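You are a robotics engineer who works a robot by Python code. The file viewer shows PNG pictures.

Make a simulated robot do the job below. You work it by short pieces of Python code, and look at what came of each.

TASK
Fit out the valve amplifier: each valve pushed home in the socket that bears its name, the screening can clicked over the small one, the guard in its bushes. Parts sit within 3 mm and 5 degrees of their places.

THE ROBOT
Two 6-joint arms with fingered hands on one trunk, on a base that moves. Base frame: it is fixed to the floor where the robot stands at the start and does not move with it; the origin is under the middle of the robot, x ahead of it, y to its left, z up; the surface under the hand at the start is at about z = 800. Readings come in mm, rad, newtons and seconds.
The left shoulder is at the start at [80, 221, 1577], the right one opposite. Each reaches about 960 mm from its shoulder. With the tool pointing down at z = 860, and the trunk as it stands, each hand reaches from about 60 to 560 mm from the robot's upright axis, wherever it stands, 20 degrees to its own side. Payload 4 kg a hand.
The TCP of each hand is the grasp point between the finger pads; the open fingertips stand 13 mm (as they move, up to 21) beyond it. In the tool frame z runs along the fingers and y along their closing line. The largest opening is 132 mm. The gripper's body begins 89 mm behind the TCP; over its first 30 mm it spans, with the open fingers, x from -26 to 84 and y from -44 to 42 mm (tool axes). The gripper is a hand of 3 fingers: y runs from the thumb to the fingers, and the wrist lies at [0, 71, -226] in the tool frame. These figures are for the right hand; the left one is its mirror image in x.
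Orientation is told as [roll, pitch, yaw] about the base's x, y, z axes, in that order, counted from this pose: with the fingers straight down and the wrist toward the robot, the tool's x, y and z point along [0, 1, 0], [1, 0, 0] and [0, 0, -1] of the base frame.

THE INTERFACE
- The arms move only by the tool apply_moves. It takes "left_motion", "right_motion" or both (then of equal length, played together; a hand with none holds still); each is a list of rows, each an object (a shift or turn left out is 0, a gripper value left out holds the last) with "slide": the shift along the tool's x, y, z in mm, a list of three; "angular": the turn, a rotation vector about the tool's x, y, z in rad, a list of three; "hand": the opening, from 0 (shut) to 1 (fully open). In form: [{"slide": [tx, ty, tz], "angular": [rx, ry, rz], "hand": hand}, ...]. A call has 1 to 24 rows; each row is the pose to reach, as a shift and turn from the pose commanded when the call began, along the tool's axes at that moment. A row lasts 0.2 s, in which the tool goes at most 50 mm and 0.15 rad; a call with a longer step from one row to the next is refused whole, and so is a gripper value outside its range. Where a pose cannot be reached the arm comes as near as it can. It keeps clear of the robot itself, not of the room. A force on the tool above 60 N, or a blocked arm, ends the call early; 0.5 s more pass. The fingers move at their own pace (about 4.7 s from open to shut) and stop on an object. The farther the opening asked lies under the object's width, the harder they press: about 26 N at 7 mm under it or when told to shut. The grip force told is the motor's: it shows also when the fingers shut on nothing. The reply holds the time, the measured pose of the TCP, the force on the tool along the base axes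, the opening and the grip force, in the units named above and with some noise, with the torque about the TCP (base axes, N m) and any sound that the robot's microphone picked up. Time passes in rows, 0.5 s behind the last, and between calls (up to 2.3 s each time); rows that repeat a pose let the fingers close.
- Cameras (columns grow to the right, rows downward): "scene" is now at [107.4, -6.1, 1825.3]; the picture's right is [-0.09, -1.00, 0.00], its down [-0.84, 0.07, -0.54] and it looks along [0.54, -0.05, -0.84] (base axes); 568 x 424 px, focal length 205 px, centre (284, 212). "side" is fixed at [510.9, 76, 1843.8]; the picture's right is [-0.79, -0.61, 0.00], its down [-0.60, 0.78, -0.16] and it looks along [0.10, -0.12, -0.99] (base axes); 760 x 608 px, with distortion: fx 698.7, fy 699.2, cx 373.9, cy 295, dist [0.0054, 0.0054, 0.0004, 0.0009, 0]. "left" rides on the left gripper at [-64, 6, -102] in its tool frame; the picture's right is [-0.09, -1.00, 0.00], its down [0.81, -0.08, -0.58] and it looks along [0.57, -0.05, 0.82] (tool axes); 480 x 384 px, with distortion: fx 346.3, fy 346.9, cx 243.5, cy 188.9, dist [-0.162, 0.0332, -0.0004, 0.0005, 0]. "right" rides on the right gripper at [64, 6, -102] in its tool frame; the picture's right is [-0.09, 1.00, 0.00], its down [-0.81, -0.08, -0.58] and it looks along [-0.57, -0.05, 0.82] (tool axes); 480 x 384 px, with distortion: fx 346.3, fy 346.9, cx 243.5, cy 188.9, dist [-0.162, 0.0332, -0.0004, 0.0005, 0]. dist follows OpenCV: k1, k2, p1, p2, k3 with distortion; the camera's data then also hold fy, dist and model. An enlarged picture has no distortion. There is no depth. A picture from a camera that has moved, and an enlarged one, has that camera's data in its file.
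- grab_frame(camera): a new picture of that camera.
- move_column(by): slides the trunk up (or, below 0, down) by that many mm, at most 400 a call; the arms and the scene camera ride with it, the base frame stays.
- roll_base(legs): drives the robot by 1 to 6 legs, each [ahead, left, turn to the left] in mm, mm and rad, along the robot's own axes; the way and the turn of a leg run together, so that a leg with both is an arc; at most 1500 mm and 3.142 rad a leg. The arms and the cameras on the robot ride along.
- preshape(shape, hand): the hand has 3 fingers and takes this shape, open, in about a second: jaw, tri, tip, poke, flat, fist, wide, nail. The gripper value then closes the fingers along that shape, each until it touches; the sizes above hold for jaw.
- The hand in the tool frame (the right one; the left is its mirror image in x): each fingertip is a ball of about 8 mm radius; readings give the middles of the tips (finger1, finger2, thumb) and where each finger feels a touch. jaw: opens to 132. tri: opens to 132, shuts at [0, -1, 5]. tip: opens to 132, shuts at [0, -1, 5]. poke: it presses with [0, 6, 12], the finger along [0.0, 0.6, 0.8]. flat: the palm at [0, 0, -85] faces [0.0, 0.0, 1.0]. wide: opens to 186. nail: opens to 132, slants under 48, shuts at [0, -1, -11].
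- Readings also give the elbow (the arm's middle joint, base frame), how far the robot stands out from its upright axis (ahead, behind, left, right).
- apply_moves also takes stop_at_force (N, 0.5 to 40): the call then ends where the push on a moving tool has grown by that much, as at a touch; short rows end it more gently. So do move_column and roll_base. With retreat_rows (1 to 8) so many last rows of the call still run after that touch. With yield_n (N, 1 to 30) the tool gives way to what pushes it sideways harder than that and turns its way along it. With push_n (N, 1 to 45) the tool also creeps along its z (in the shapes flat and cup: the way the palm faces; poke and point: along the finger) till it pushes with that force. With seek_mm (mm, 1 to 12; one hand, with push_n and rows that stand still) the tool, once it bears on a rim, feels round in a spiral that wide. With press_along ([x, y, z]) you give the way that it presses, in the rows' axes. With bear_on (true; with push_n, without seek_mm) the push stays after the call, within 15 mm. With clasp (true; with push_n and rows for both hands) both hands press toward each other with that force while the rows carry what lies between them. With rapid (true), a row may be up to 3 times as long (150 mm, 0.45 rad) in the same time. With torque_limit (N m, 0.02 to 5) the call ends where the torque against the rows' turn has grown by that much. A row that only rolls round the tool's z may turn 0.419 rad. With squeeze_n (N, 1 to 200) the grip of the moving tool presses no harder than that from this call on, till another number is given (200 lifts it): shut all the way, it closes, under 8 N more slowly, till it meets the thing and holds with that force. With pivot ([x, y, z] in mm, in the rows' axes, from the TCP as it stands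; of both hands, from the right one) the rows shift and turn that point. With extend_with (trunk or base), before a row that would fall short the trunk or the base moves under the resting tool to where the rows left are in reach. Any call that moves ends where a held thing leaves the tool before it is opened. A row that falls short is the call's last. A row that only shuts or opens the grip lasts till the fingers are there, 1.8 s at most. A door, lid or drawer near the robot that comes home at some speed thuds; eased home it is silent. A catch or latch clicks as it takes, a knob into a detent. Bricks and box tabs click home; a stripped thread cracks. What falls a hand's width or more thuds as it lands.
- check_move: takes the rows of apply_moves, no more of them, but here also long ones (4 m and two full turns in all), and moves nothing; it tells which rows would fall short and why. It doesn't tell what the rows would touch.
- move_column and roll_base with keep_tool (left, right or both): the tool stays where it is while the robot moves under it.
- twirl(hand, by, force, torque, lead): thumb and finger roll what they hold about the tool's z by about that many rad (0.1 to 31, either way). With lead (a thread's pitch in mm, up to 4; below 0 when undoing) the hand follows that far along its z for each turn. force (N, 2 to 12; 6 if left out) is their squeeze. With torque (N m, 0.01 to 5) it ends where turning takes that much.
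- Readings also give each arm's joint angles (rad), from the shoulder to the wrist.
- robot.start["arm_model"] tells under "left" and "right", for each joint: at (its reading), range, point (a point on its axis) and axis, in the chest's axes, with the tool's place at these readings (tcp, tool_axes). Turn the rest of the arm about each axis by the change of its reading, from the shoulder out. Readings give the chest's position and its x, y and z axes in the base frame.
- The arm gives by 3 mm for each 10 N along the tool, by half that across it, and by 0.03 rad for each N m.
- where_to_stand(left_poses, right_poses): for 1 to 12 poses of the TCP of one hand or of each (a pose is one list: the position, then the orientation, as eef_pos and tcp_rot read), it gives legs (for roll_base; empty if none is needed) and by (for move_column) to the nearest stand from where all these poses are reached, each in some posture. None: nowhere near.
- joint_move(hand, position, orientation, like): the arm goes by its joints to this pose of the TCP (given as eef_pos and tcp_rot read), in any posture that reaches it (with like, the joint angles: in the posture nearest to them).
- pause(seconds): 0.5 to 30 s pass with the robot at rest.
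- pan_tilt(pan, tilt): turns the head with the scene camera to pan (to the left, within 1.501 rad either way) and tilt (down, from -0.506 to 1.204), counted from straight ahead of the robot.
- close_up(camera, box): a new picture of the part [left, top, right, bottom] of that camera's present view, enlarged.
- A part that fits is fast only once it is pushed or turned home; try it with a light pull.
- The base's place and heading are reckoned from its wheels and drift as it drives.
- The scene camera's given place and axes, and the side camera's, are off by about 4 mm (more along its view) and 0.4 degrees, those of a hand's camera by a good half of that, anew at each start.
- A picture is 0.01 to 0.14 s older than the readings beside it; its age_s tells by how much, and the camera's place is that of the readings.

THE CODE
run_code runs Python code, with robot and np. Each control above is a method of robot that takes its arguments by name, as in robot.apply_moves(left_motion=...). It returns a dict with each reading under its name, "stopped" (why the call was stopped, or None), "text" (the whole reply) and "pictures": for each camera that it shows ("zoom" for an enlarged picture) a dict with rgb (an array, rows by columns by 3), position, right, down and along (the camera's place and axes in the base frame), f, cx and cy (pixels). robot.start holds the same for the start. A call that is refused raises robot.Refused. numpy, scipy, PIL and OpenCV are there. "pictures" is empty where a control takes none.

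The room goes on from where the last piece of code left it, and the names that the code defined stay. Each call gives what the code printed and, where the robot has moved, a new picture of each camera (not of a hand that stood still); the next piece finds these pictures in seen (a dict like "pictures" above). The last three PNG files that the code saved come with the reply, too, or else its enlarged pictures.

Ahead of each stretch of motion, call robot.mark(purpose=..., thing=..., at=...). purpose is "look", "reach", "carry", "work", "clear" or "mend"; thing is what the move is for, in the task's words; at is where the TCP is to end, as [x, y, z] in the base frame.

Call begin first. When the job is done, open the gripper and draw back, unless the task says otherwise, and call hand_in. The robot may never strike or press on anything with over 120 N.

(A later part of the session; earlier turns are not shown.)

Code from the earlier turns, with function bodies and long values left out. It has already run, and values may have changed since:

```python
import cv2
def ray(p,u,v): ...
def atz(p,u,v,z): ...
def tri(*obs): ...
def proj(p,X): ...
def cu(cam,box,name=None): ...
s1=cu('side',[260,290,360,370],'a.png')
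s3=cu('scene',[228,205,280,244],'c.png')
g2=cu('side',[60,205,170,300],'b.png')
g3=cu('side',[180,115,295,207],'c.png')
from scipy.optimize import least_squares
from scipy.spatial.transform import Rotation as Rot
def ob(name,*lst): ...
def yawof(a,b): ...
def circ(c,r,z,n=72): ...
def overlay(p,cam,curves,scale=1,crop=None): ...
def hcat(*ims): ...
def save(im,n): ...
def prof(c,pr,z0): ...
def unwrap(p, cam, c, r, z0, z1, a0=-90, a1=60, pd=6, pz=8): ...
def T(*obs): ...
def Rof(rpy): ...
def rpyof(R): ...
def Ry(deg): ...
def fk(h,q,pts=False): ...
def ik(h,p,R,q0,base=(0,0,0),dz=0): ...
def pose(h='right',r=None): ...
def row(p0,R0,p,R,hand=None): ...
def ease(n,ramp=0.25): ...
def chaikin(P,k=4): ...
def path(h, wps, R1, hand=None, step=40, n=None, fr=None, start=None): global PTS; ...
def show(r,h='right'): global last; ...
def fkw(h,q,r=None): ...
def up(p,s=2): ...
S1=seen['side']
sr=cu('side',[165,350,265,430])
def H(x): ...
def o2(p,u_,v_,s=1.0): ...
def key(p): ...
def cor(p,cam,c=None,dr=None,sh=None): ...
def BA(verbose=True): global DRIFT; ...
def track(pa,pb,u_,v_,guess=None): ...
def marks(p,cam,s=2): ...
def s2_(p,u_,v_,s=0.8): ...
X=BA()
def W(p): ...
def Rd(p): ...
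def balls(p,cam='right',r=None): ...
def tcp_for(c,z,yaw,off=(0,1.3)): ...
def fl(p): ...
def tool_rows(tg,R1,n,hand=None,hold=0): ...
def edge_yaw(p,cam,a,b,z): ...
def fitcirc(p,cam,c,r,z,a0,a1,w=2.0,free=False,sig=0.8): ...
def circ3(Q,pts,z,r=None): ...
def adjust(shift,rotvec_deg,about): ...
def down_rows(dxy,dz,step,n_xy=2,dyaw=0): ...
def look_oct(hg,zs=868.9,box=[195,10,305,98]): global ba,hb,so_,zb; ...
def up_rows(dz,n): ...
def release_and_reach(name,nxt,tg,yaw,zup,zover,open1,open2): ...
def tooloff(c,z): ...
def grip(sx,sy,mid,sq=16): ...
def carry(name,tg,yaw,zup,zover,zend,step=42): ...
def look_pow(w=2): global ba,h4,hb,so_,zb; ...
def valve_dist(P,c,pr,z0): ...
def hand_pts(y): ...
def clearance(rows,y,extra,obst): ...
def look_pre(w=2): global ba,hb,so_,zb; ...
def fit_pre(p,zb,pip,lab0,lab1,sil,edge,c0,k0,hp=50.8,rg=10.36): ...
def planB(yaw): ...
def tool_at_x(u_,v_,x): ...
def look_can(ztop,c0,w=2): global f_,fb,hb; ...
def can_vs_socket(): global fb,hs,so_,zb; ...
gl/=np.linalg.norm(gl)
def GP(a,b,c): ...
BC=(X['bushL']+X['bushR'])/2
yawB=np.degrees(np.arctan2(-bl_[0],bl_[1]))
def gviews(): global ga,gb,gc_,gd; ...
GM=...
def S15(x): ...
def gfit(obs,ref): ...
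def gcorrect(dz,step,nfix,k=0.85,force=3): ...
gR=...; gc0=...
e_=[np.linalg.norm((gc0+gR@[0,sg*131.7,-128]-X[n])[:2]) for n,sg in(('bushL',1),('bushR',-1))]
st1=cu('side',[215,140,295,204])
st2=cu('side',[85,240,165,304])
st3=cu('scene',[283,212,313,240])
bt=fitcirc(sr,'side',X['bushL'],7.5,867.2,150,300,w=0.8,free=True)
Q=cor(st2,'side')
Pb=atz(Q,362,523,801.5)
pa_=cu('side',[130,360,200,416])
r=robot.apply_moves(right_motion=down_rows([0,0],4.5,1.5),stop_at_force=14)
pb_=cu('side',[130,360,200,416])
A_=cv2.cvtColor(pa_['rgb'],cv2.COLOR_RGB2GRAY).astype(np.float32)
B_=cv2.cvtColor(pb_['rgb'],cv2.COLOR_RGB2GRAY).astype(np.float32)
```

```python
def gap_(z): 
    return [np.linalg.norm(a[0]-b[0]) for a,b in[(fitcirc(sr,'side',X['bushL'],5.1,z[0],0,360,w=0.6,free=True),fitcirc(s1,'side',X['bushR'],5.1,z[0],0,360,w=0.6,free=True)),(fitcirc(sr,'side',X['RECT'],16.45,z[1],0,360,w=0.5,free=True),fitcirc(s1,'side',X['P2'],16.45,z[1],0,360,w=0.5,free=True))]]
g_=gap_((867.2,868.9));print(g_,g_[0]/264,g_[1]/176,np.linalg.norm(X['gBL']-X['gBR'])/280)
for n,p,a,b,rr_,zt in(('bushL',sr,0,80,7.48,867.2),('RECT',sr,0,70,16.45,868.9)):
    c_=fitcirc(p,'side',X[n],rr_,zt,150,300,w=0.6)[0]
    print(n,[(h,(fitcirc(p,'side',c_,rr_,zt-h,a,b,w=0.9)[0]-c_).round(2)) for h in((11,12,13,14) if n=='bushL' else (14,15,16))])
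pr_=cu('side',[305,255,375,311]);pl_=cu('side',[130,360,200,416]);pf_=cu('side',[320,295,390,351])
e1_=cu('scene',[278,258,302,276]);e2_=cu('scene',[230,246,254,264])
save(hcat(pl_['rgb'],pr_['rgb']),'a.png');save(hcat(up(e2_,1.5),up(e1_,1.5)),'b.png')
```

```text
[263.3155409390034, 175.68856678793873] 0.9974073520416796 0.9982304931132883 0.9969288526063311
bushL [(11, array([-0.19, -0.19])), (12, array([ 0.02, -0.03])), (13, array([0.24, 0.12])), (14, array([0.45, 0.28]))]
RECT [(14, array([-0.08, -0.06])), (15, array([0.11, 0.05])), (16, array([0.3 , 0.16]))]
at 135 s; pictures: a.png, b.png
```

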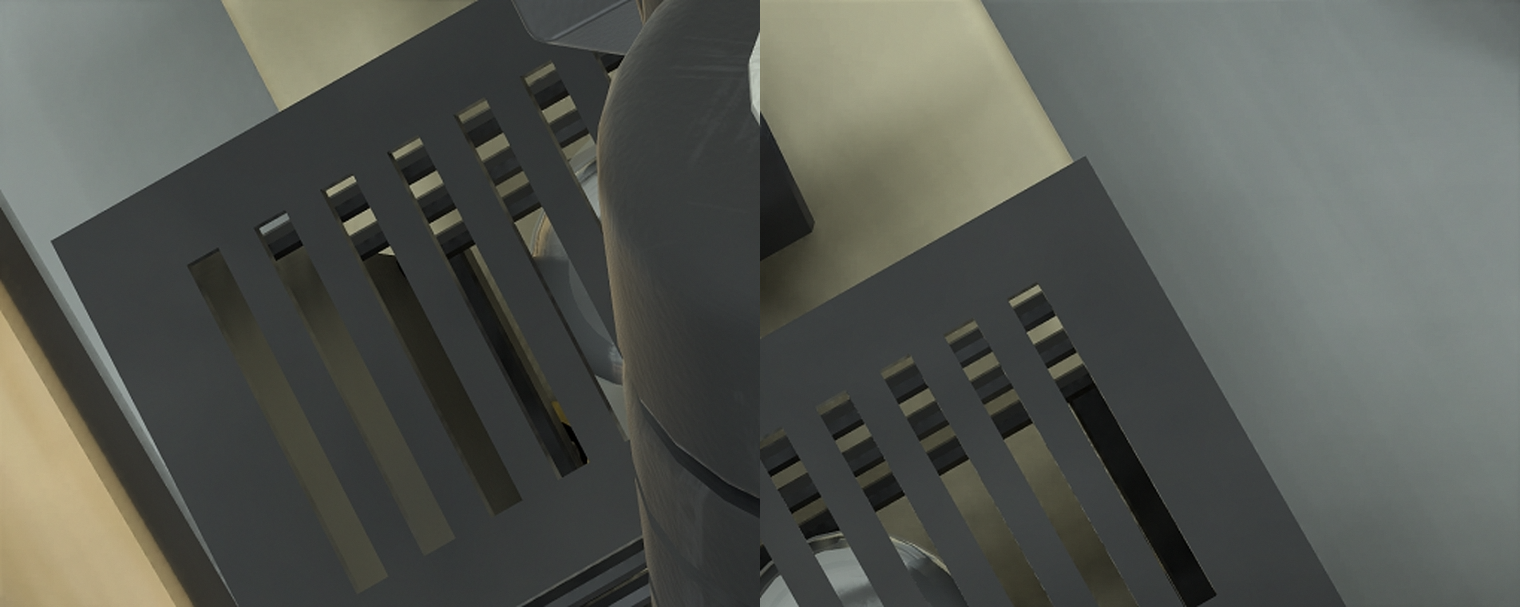

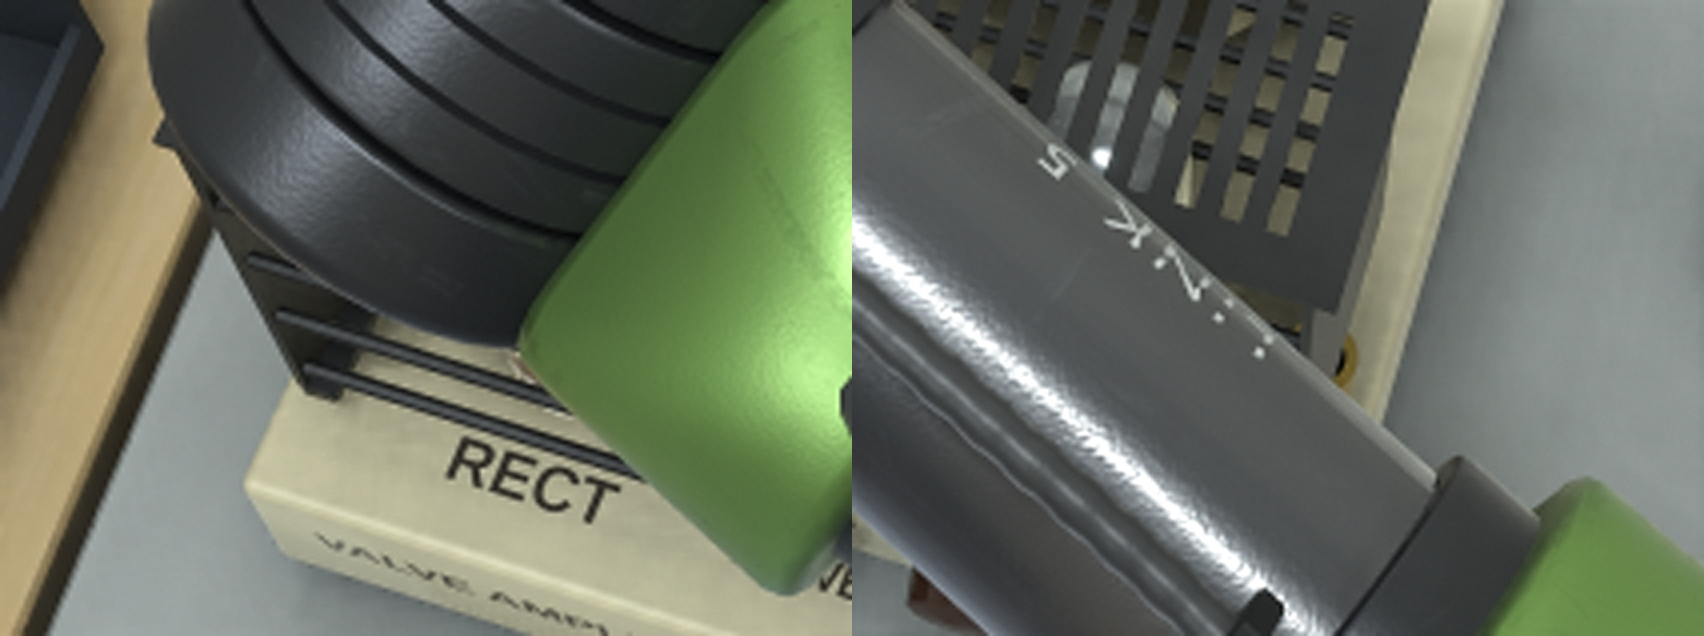

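```python
for z_ in(989,990,991,992): print(z_,np.linalg.norm(atz(cor(pl_,'side'),51,241,z_)-atz(cor(pr_,'side'),325,156,z_))/280)
for z_ in(937,938,939.3): print(z_,np.linalg.norm(atz(cor(g2,'side'),51,203,z_)-atz(cor(g3,'side'),395,56.5,z_))/280)
print('stand top',T(('side',st1,1313-760,345),('scene',st3,H(776),H(565))),T(('side',st1,1151-760,113),('scene',st3,H(817),H(339))),'bottom',T(('side',st1,1397-760,481),('scene',st3,H(748),H(701))),T(('side',st1,1235-760,248),('scene',st3,H(792),H(473))))
Q=cor(g2,'side');top_=atz(Q,205,442,939.3)+4*(-gl)
for h in(122,123,124,125,126): print(h,proj(Q,top_-[0,0,h])[0].round(1),proj(cor(g3,'side'),atz(cor(g3,'side'),559,292,939.3)+4*gl-[0,0,h])[0].round(1))
save(hcat(cv2.resize(g2['rgb'][490:550,400:480],None,fx=8,fy=8,interpolation=cv2.INTER_CUBIC),cv2.resize(g3['rgb'][455:515,570:650],None,fx=8,fy=8,interpolation=cv2.INTER_CUBIC)),'a.png')
```

```text
989 0.999081785602677
990 0.9979147967159351
991 0.9967478078291935
992 0.9955808189424522
937 0.9997172710184572
938 0.9986164055279967
939.3 0.9971852803903979
stand top (array([ 845.8, -106.9,  812.2]), [0.0, 0.0]) (array([ 890.2, -120.8,  815.7]), [0.1, 0.1]) bottom (array([823.6, -99.1, 802.4]), [0.3, 0.3]) (array([ 869.6, -114. ,  802.3]), [0.2, 0.2])
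122 [431.2 531. ] [626.  486.4]
123 [432.7 531.7] [626.6 487.7]
124 [434.2 532.5] [627.2 489. ]
125 [435.7 533.2] [627.8 490.4]
126 [437.2 533.9] [628.4 491.7]
at 135 s; pictures: a.png
```

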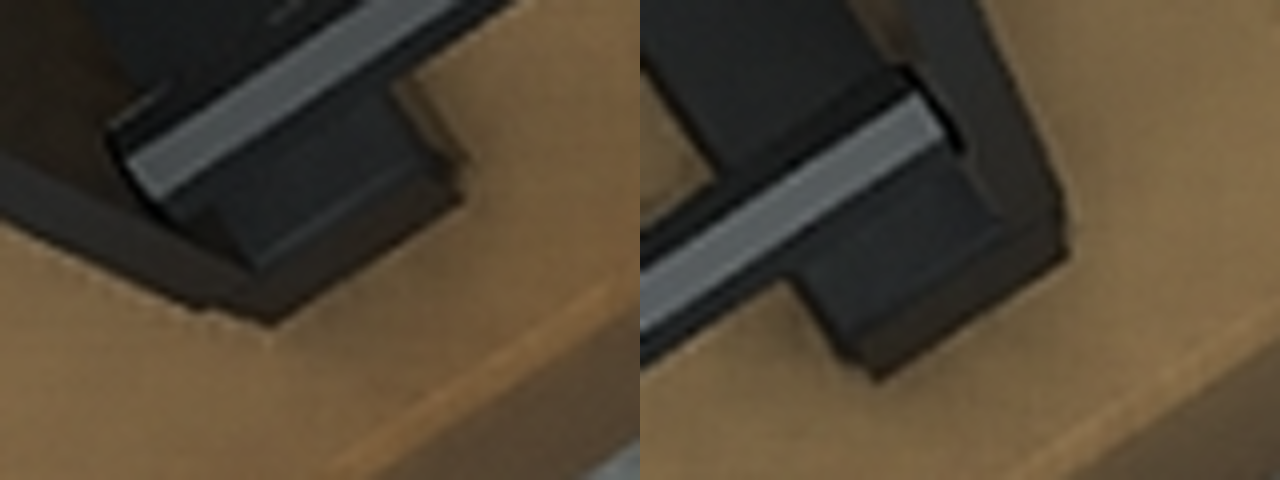

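```python
robot.mark(purpose='clear',thing='guard',at=[590,-150,1090])
r=robot.apply_moves(right_motion=up_rows(9,3)+[dict(up_rows(9,3)[-1],hand=0.26)]);show(r)
assert r['right_finger_gap']>28
p0,R0_=pose()
rows=path('right',[p0+[0,0,75],[590,-150,1090]],Ry(150),hand=0.7,step=36,fr=[0,1])
c=robot.check_move(right_motion=rows)['text'];assert c.startswith('every row'),c
r=robot.apply_moves(right_motion=rows);show(r)
fa=cu('side',[125,235,385,443]);fs=cu('scene',[228,230,304,287]);fl_=cu('scene',[232,246,266,271]);fr_=cu('scene',[266,254,300,279])
save(up(fa,2),'a.png');save(up(fs),'b.png');save(hcat(up(fl_,1.6),up(fr_,1.6)),'c.png')
```

```text
t 136.7 stopped None | pos [674.0, 115.2, 1020.0] rot [  0.69   1.26 155.9 ] F [0.9, -1.0, 0.5] M [-0.06, 0.0, -0.01] gap 32.4 grip 0.1
   right joints allow a turn about the tool's z of [0.873, -0.873]
t 139.7 stopped None | pos [591.4, -151.7, 1088.1] rot [ -0.17  -0.34 150.4 ] F [0.5, 0.4, -0.5] M [0.01, -0.01, 0.0] gap 94.2 grip 0.1
   right joints allow a turn about the tool's z of [0.873, -0.349]
at 140 s; pictures: scene, right, side, a.png, b.png, c.png
```

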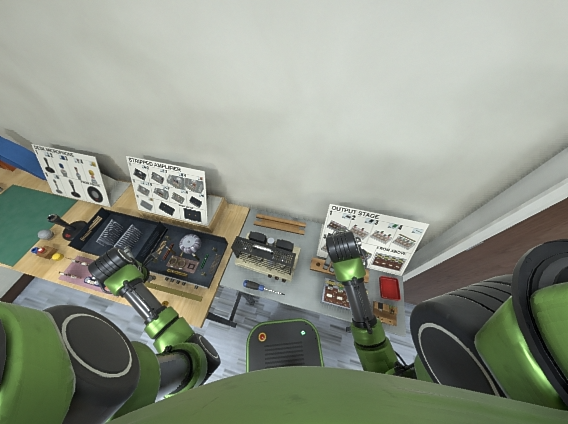

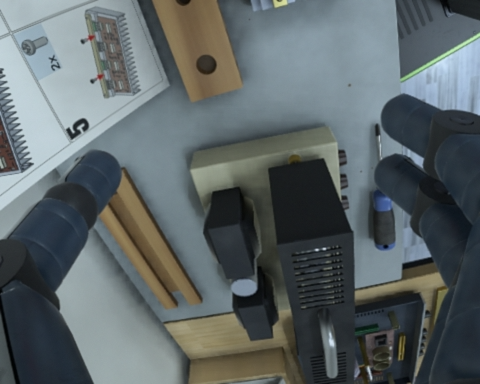

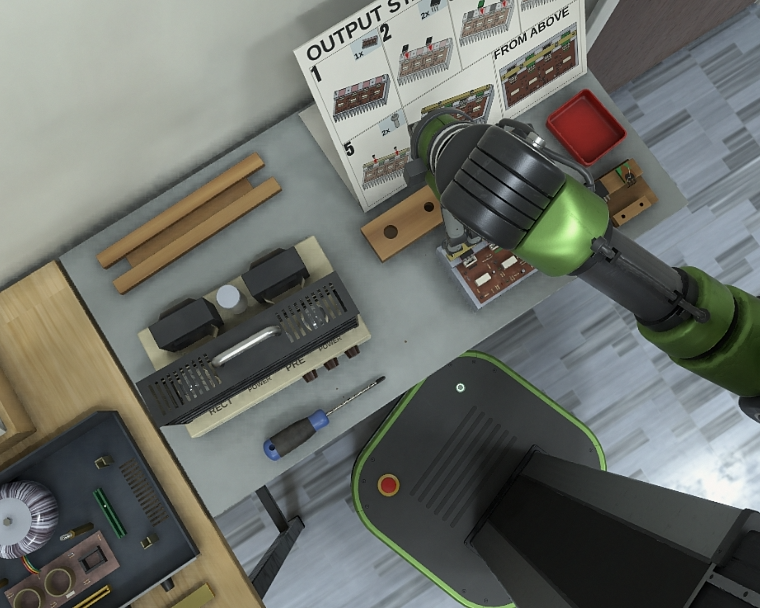

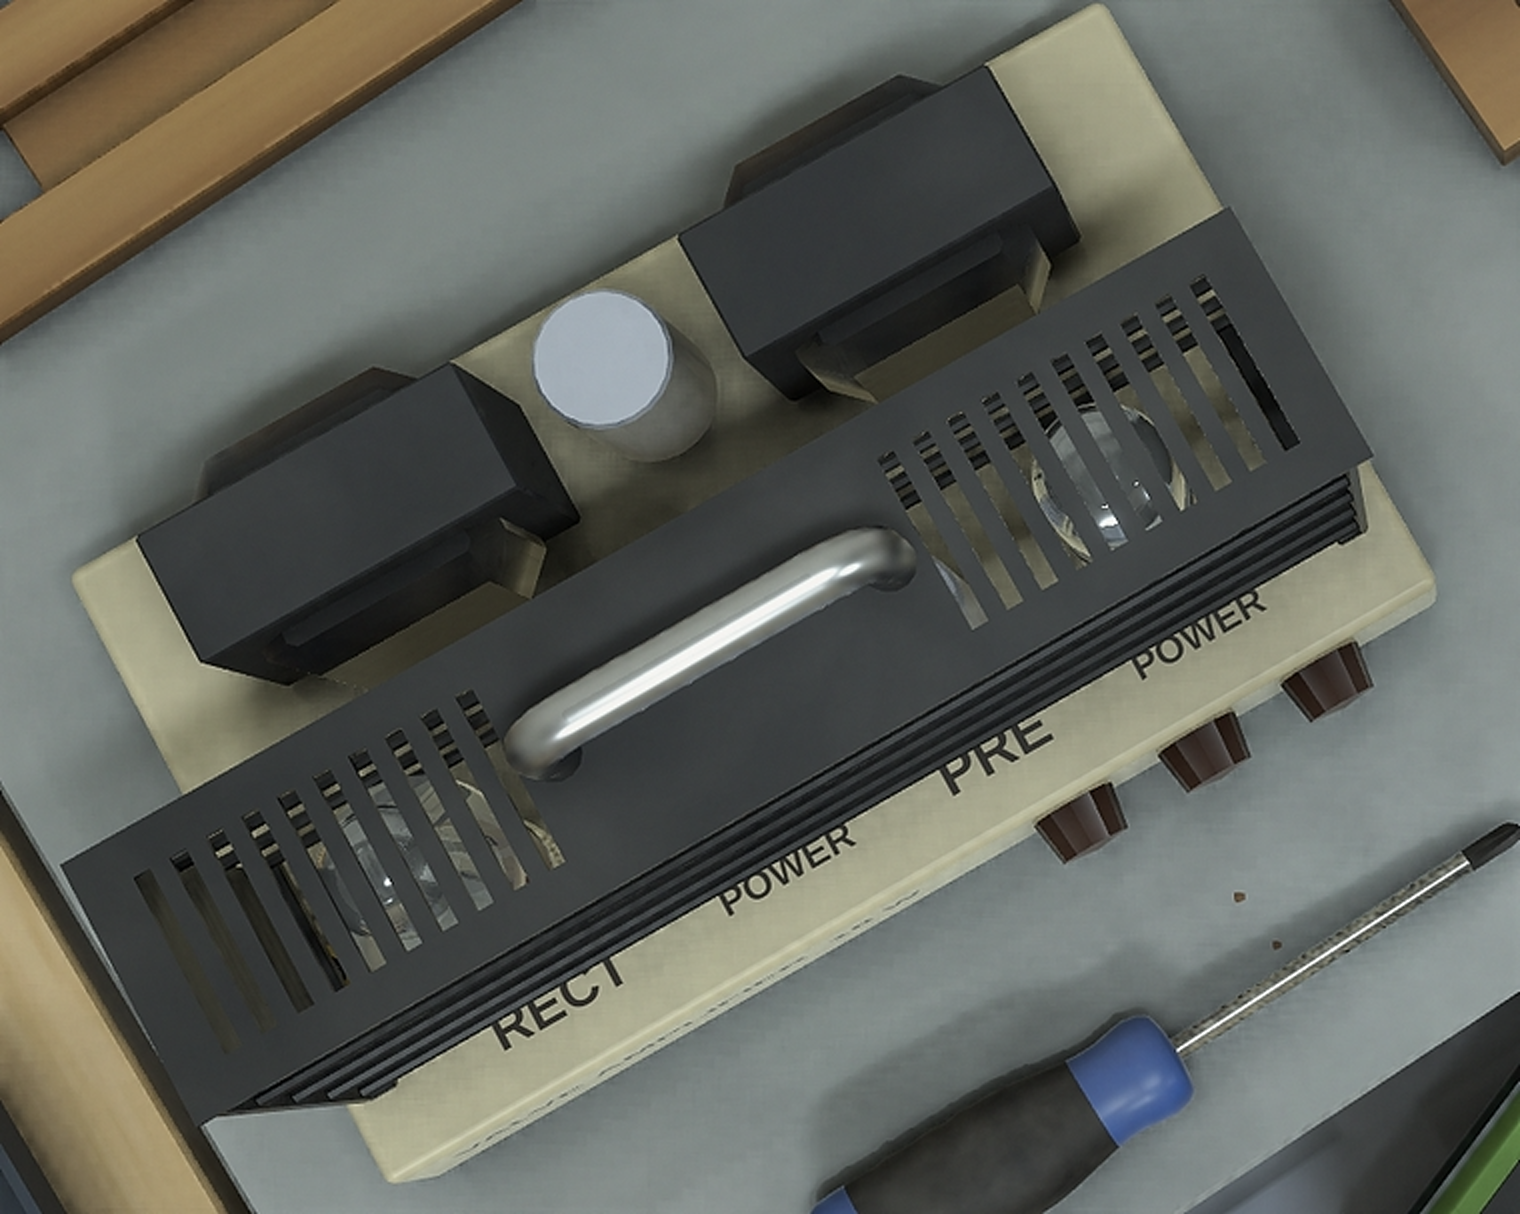

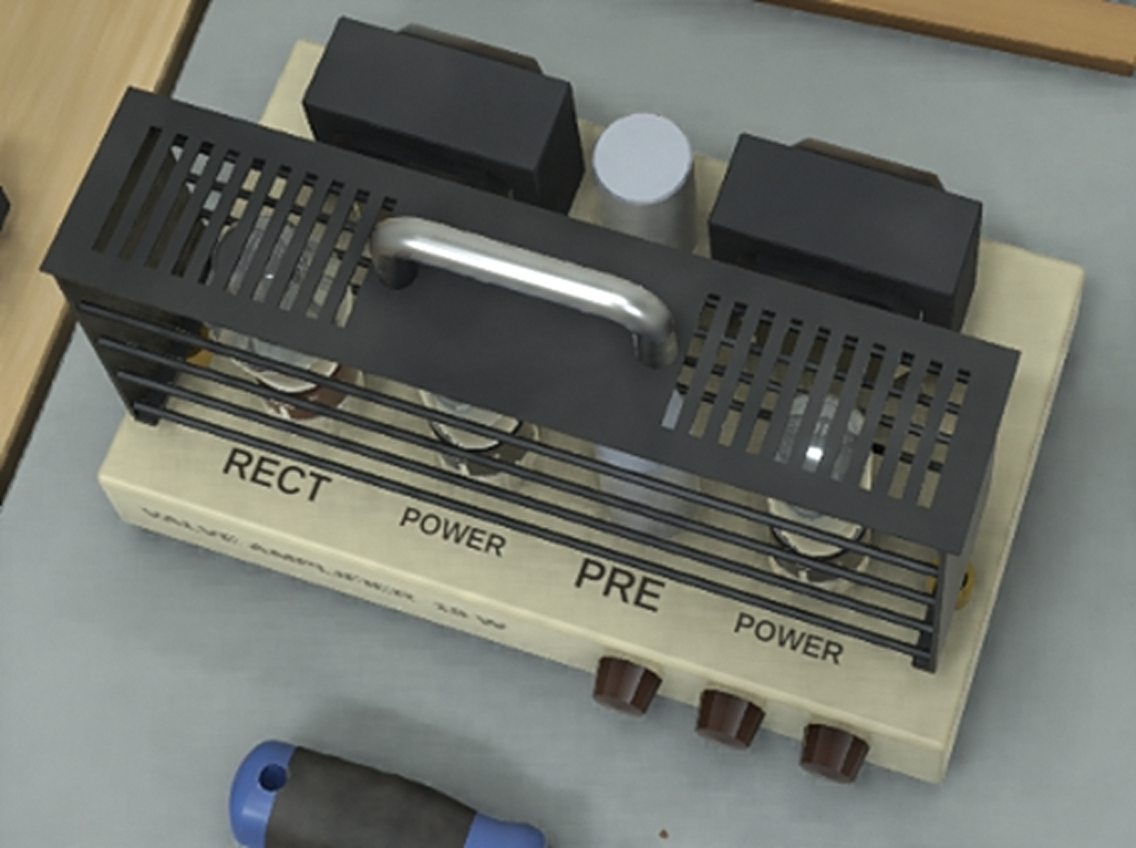

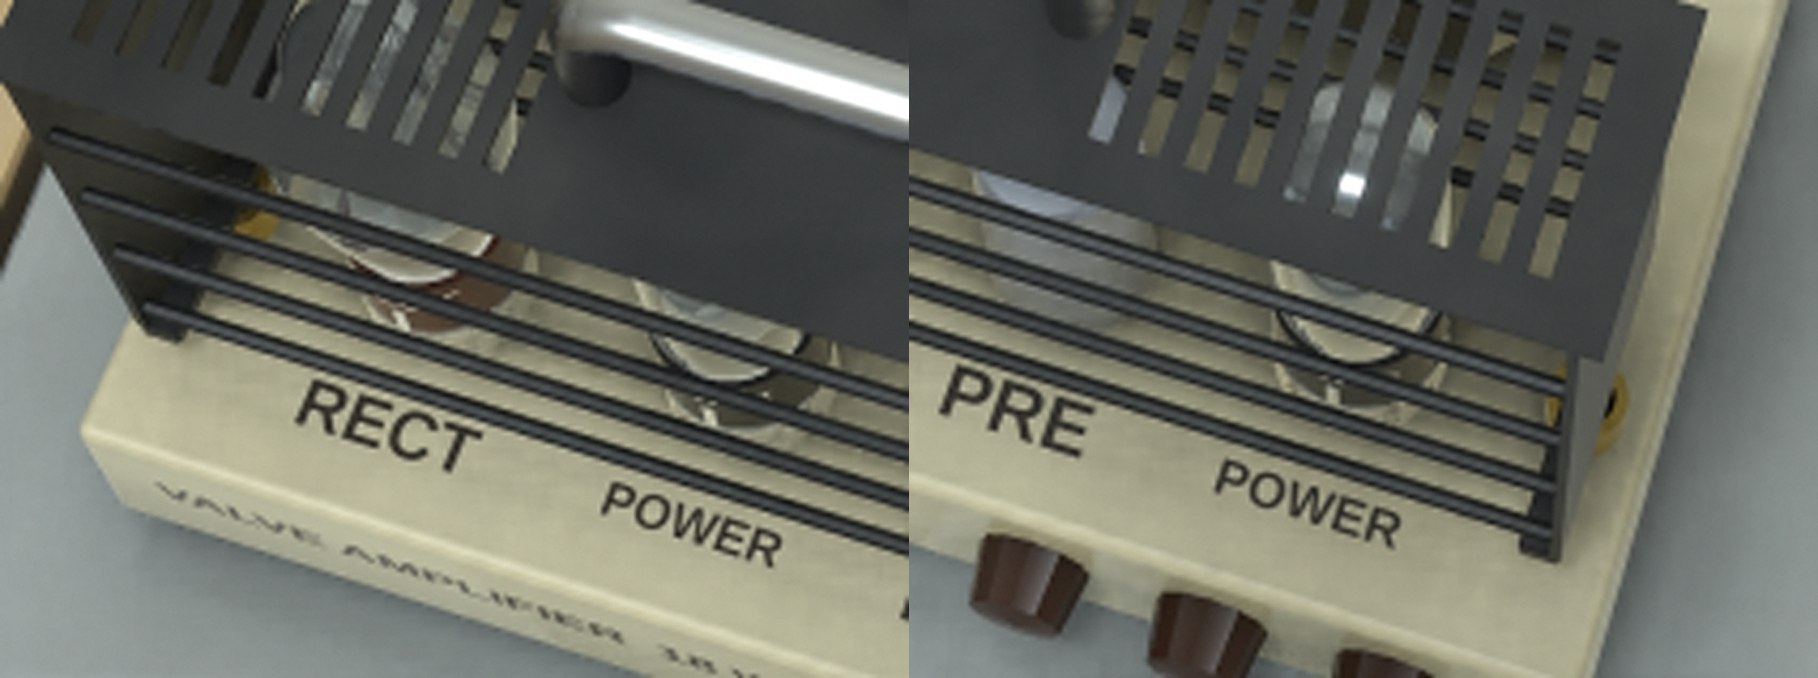

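```python
ob_=[('BL','side',fa,61,864),('FL','side',fa,200,1129),('BR','side',fa,1229,206),('FR','side',fa,1374,455),('fR','side',fa,1367,530),('BL','scene',fs,129,86),('FL','scene',fs,38,268),('BR','scene',fs,1021,351),('FR','scene',fs,961,553),('fR','scene',fs,935,672),('fL','scene',fs,135,420)]
def f(x):
    R=Rot.from_rotvec([x[3],x[4],0]).as_matrix()@Rot.from_euler('z',x[5]).as_matrix();sh=np.array([0,0,0,x[6],x[7],0])
    return np.r_[np.ravel([proj(cor(p,c_,sh=sh if c_=='scene' else None),x[:3]+R@GM[n])[0]-[H(a),H(b)] for n,c_,p,a,b in ob_])/0.6,x[6:]/.001]
s=least_squares(f,[676,113,990,0,0,-0.395,0,0],x_scale='jac');print('top',s.x[:3].round(1),'place',BC[:2].round(1),'tilt, yaw',np.degrees(s.x[3:6]).round(2),round(yawB,2),np.abs(s.fun).max().round(1))
save(up(cu('right',[255,125,335,189])),'a.png')
Sn=robot.grab_frame(camera='side')['pictures']['side'];save(np.clip(np.abs(Sn['rgb'].astype(int)-S1['rgb'])*3,0,255).astype(np.uint8),'b.png')
```

```text
top [675.1 113.8 990.5] place [675.8 113.6] tilt, yaw [  0.13  -0.04 -22.57] -22.66 1.5
at 140 s; pictures: a.png, b.png
```

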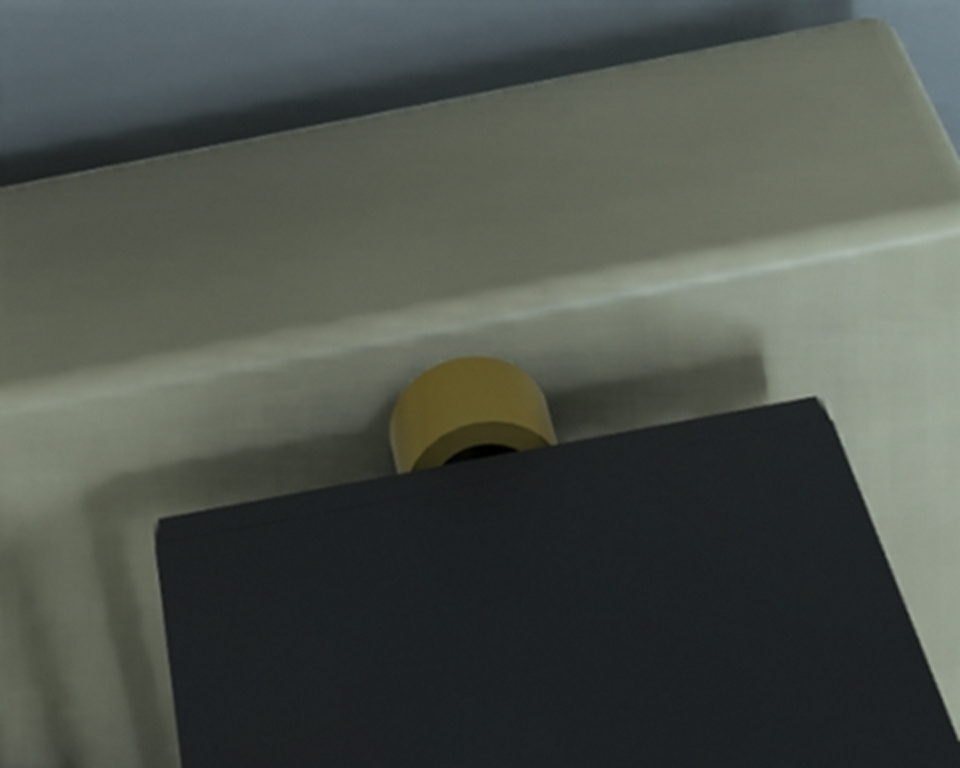

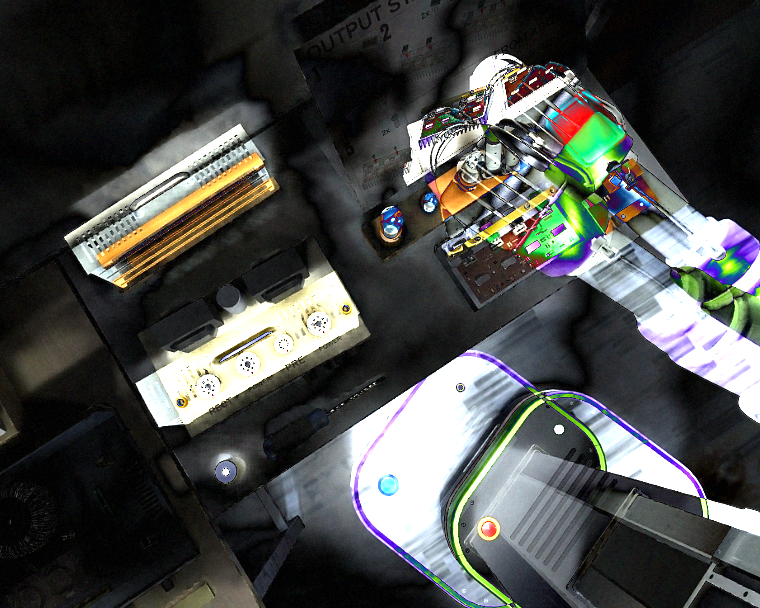

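Request:
hand_in()

```text
Handed in.
```

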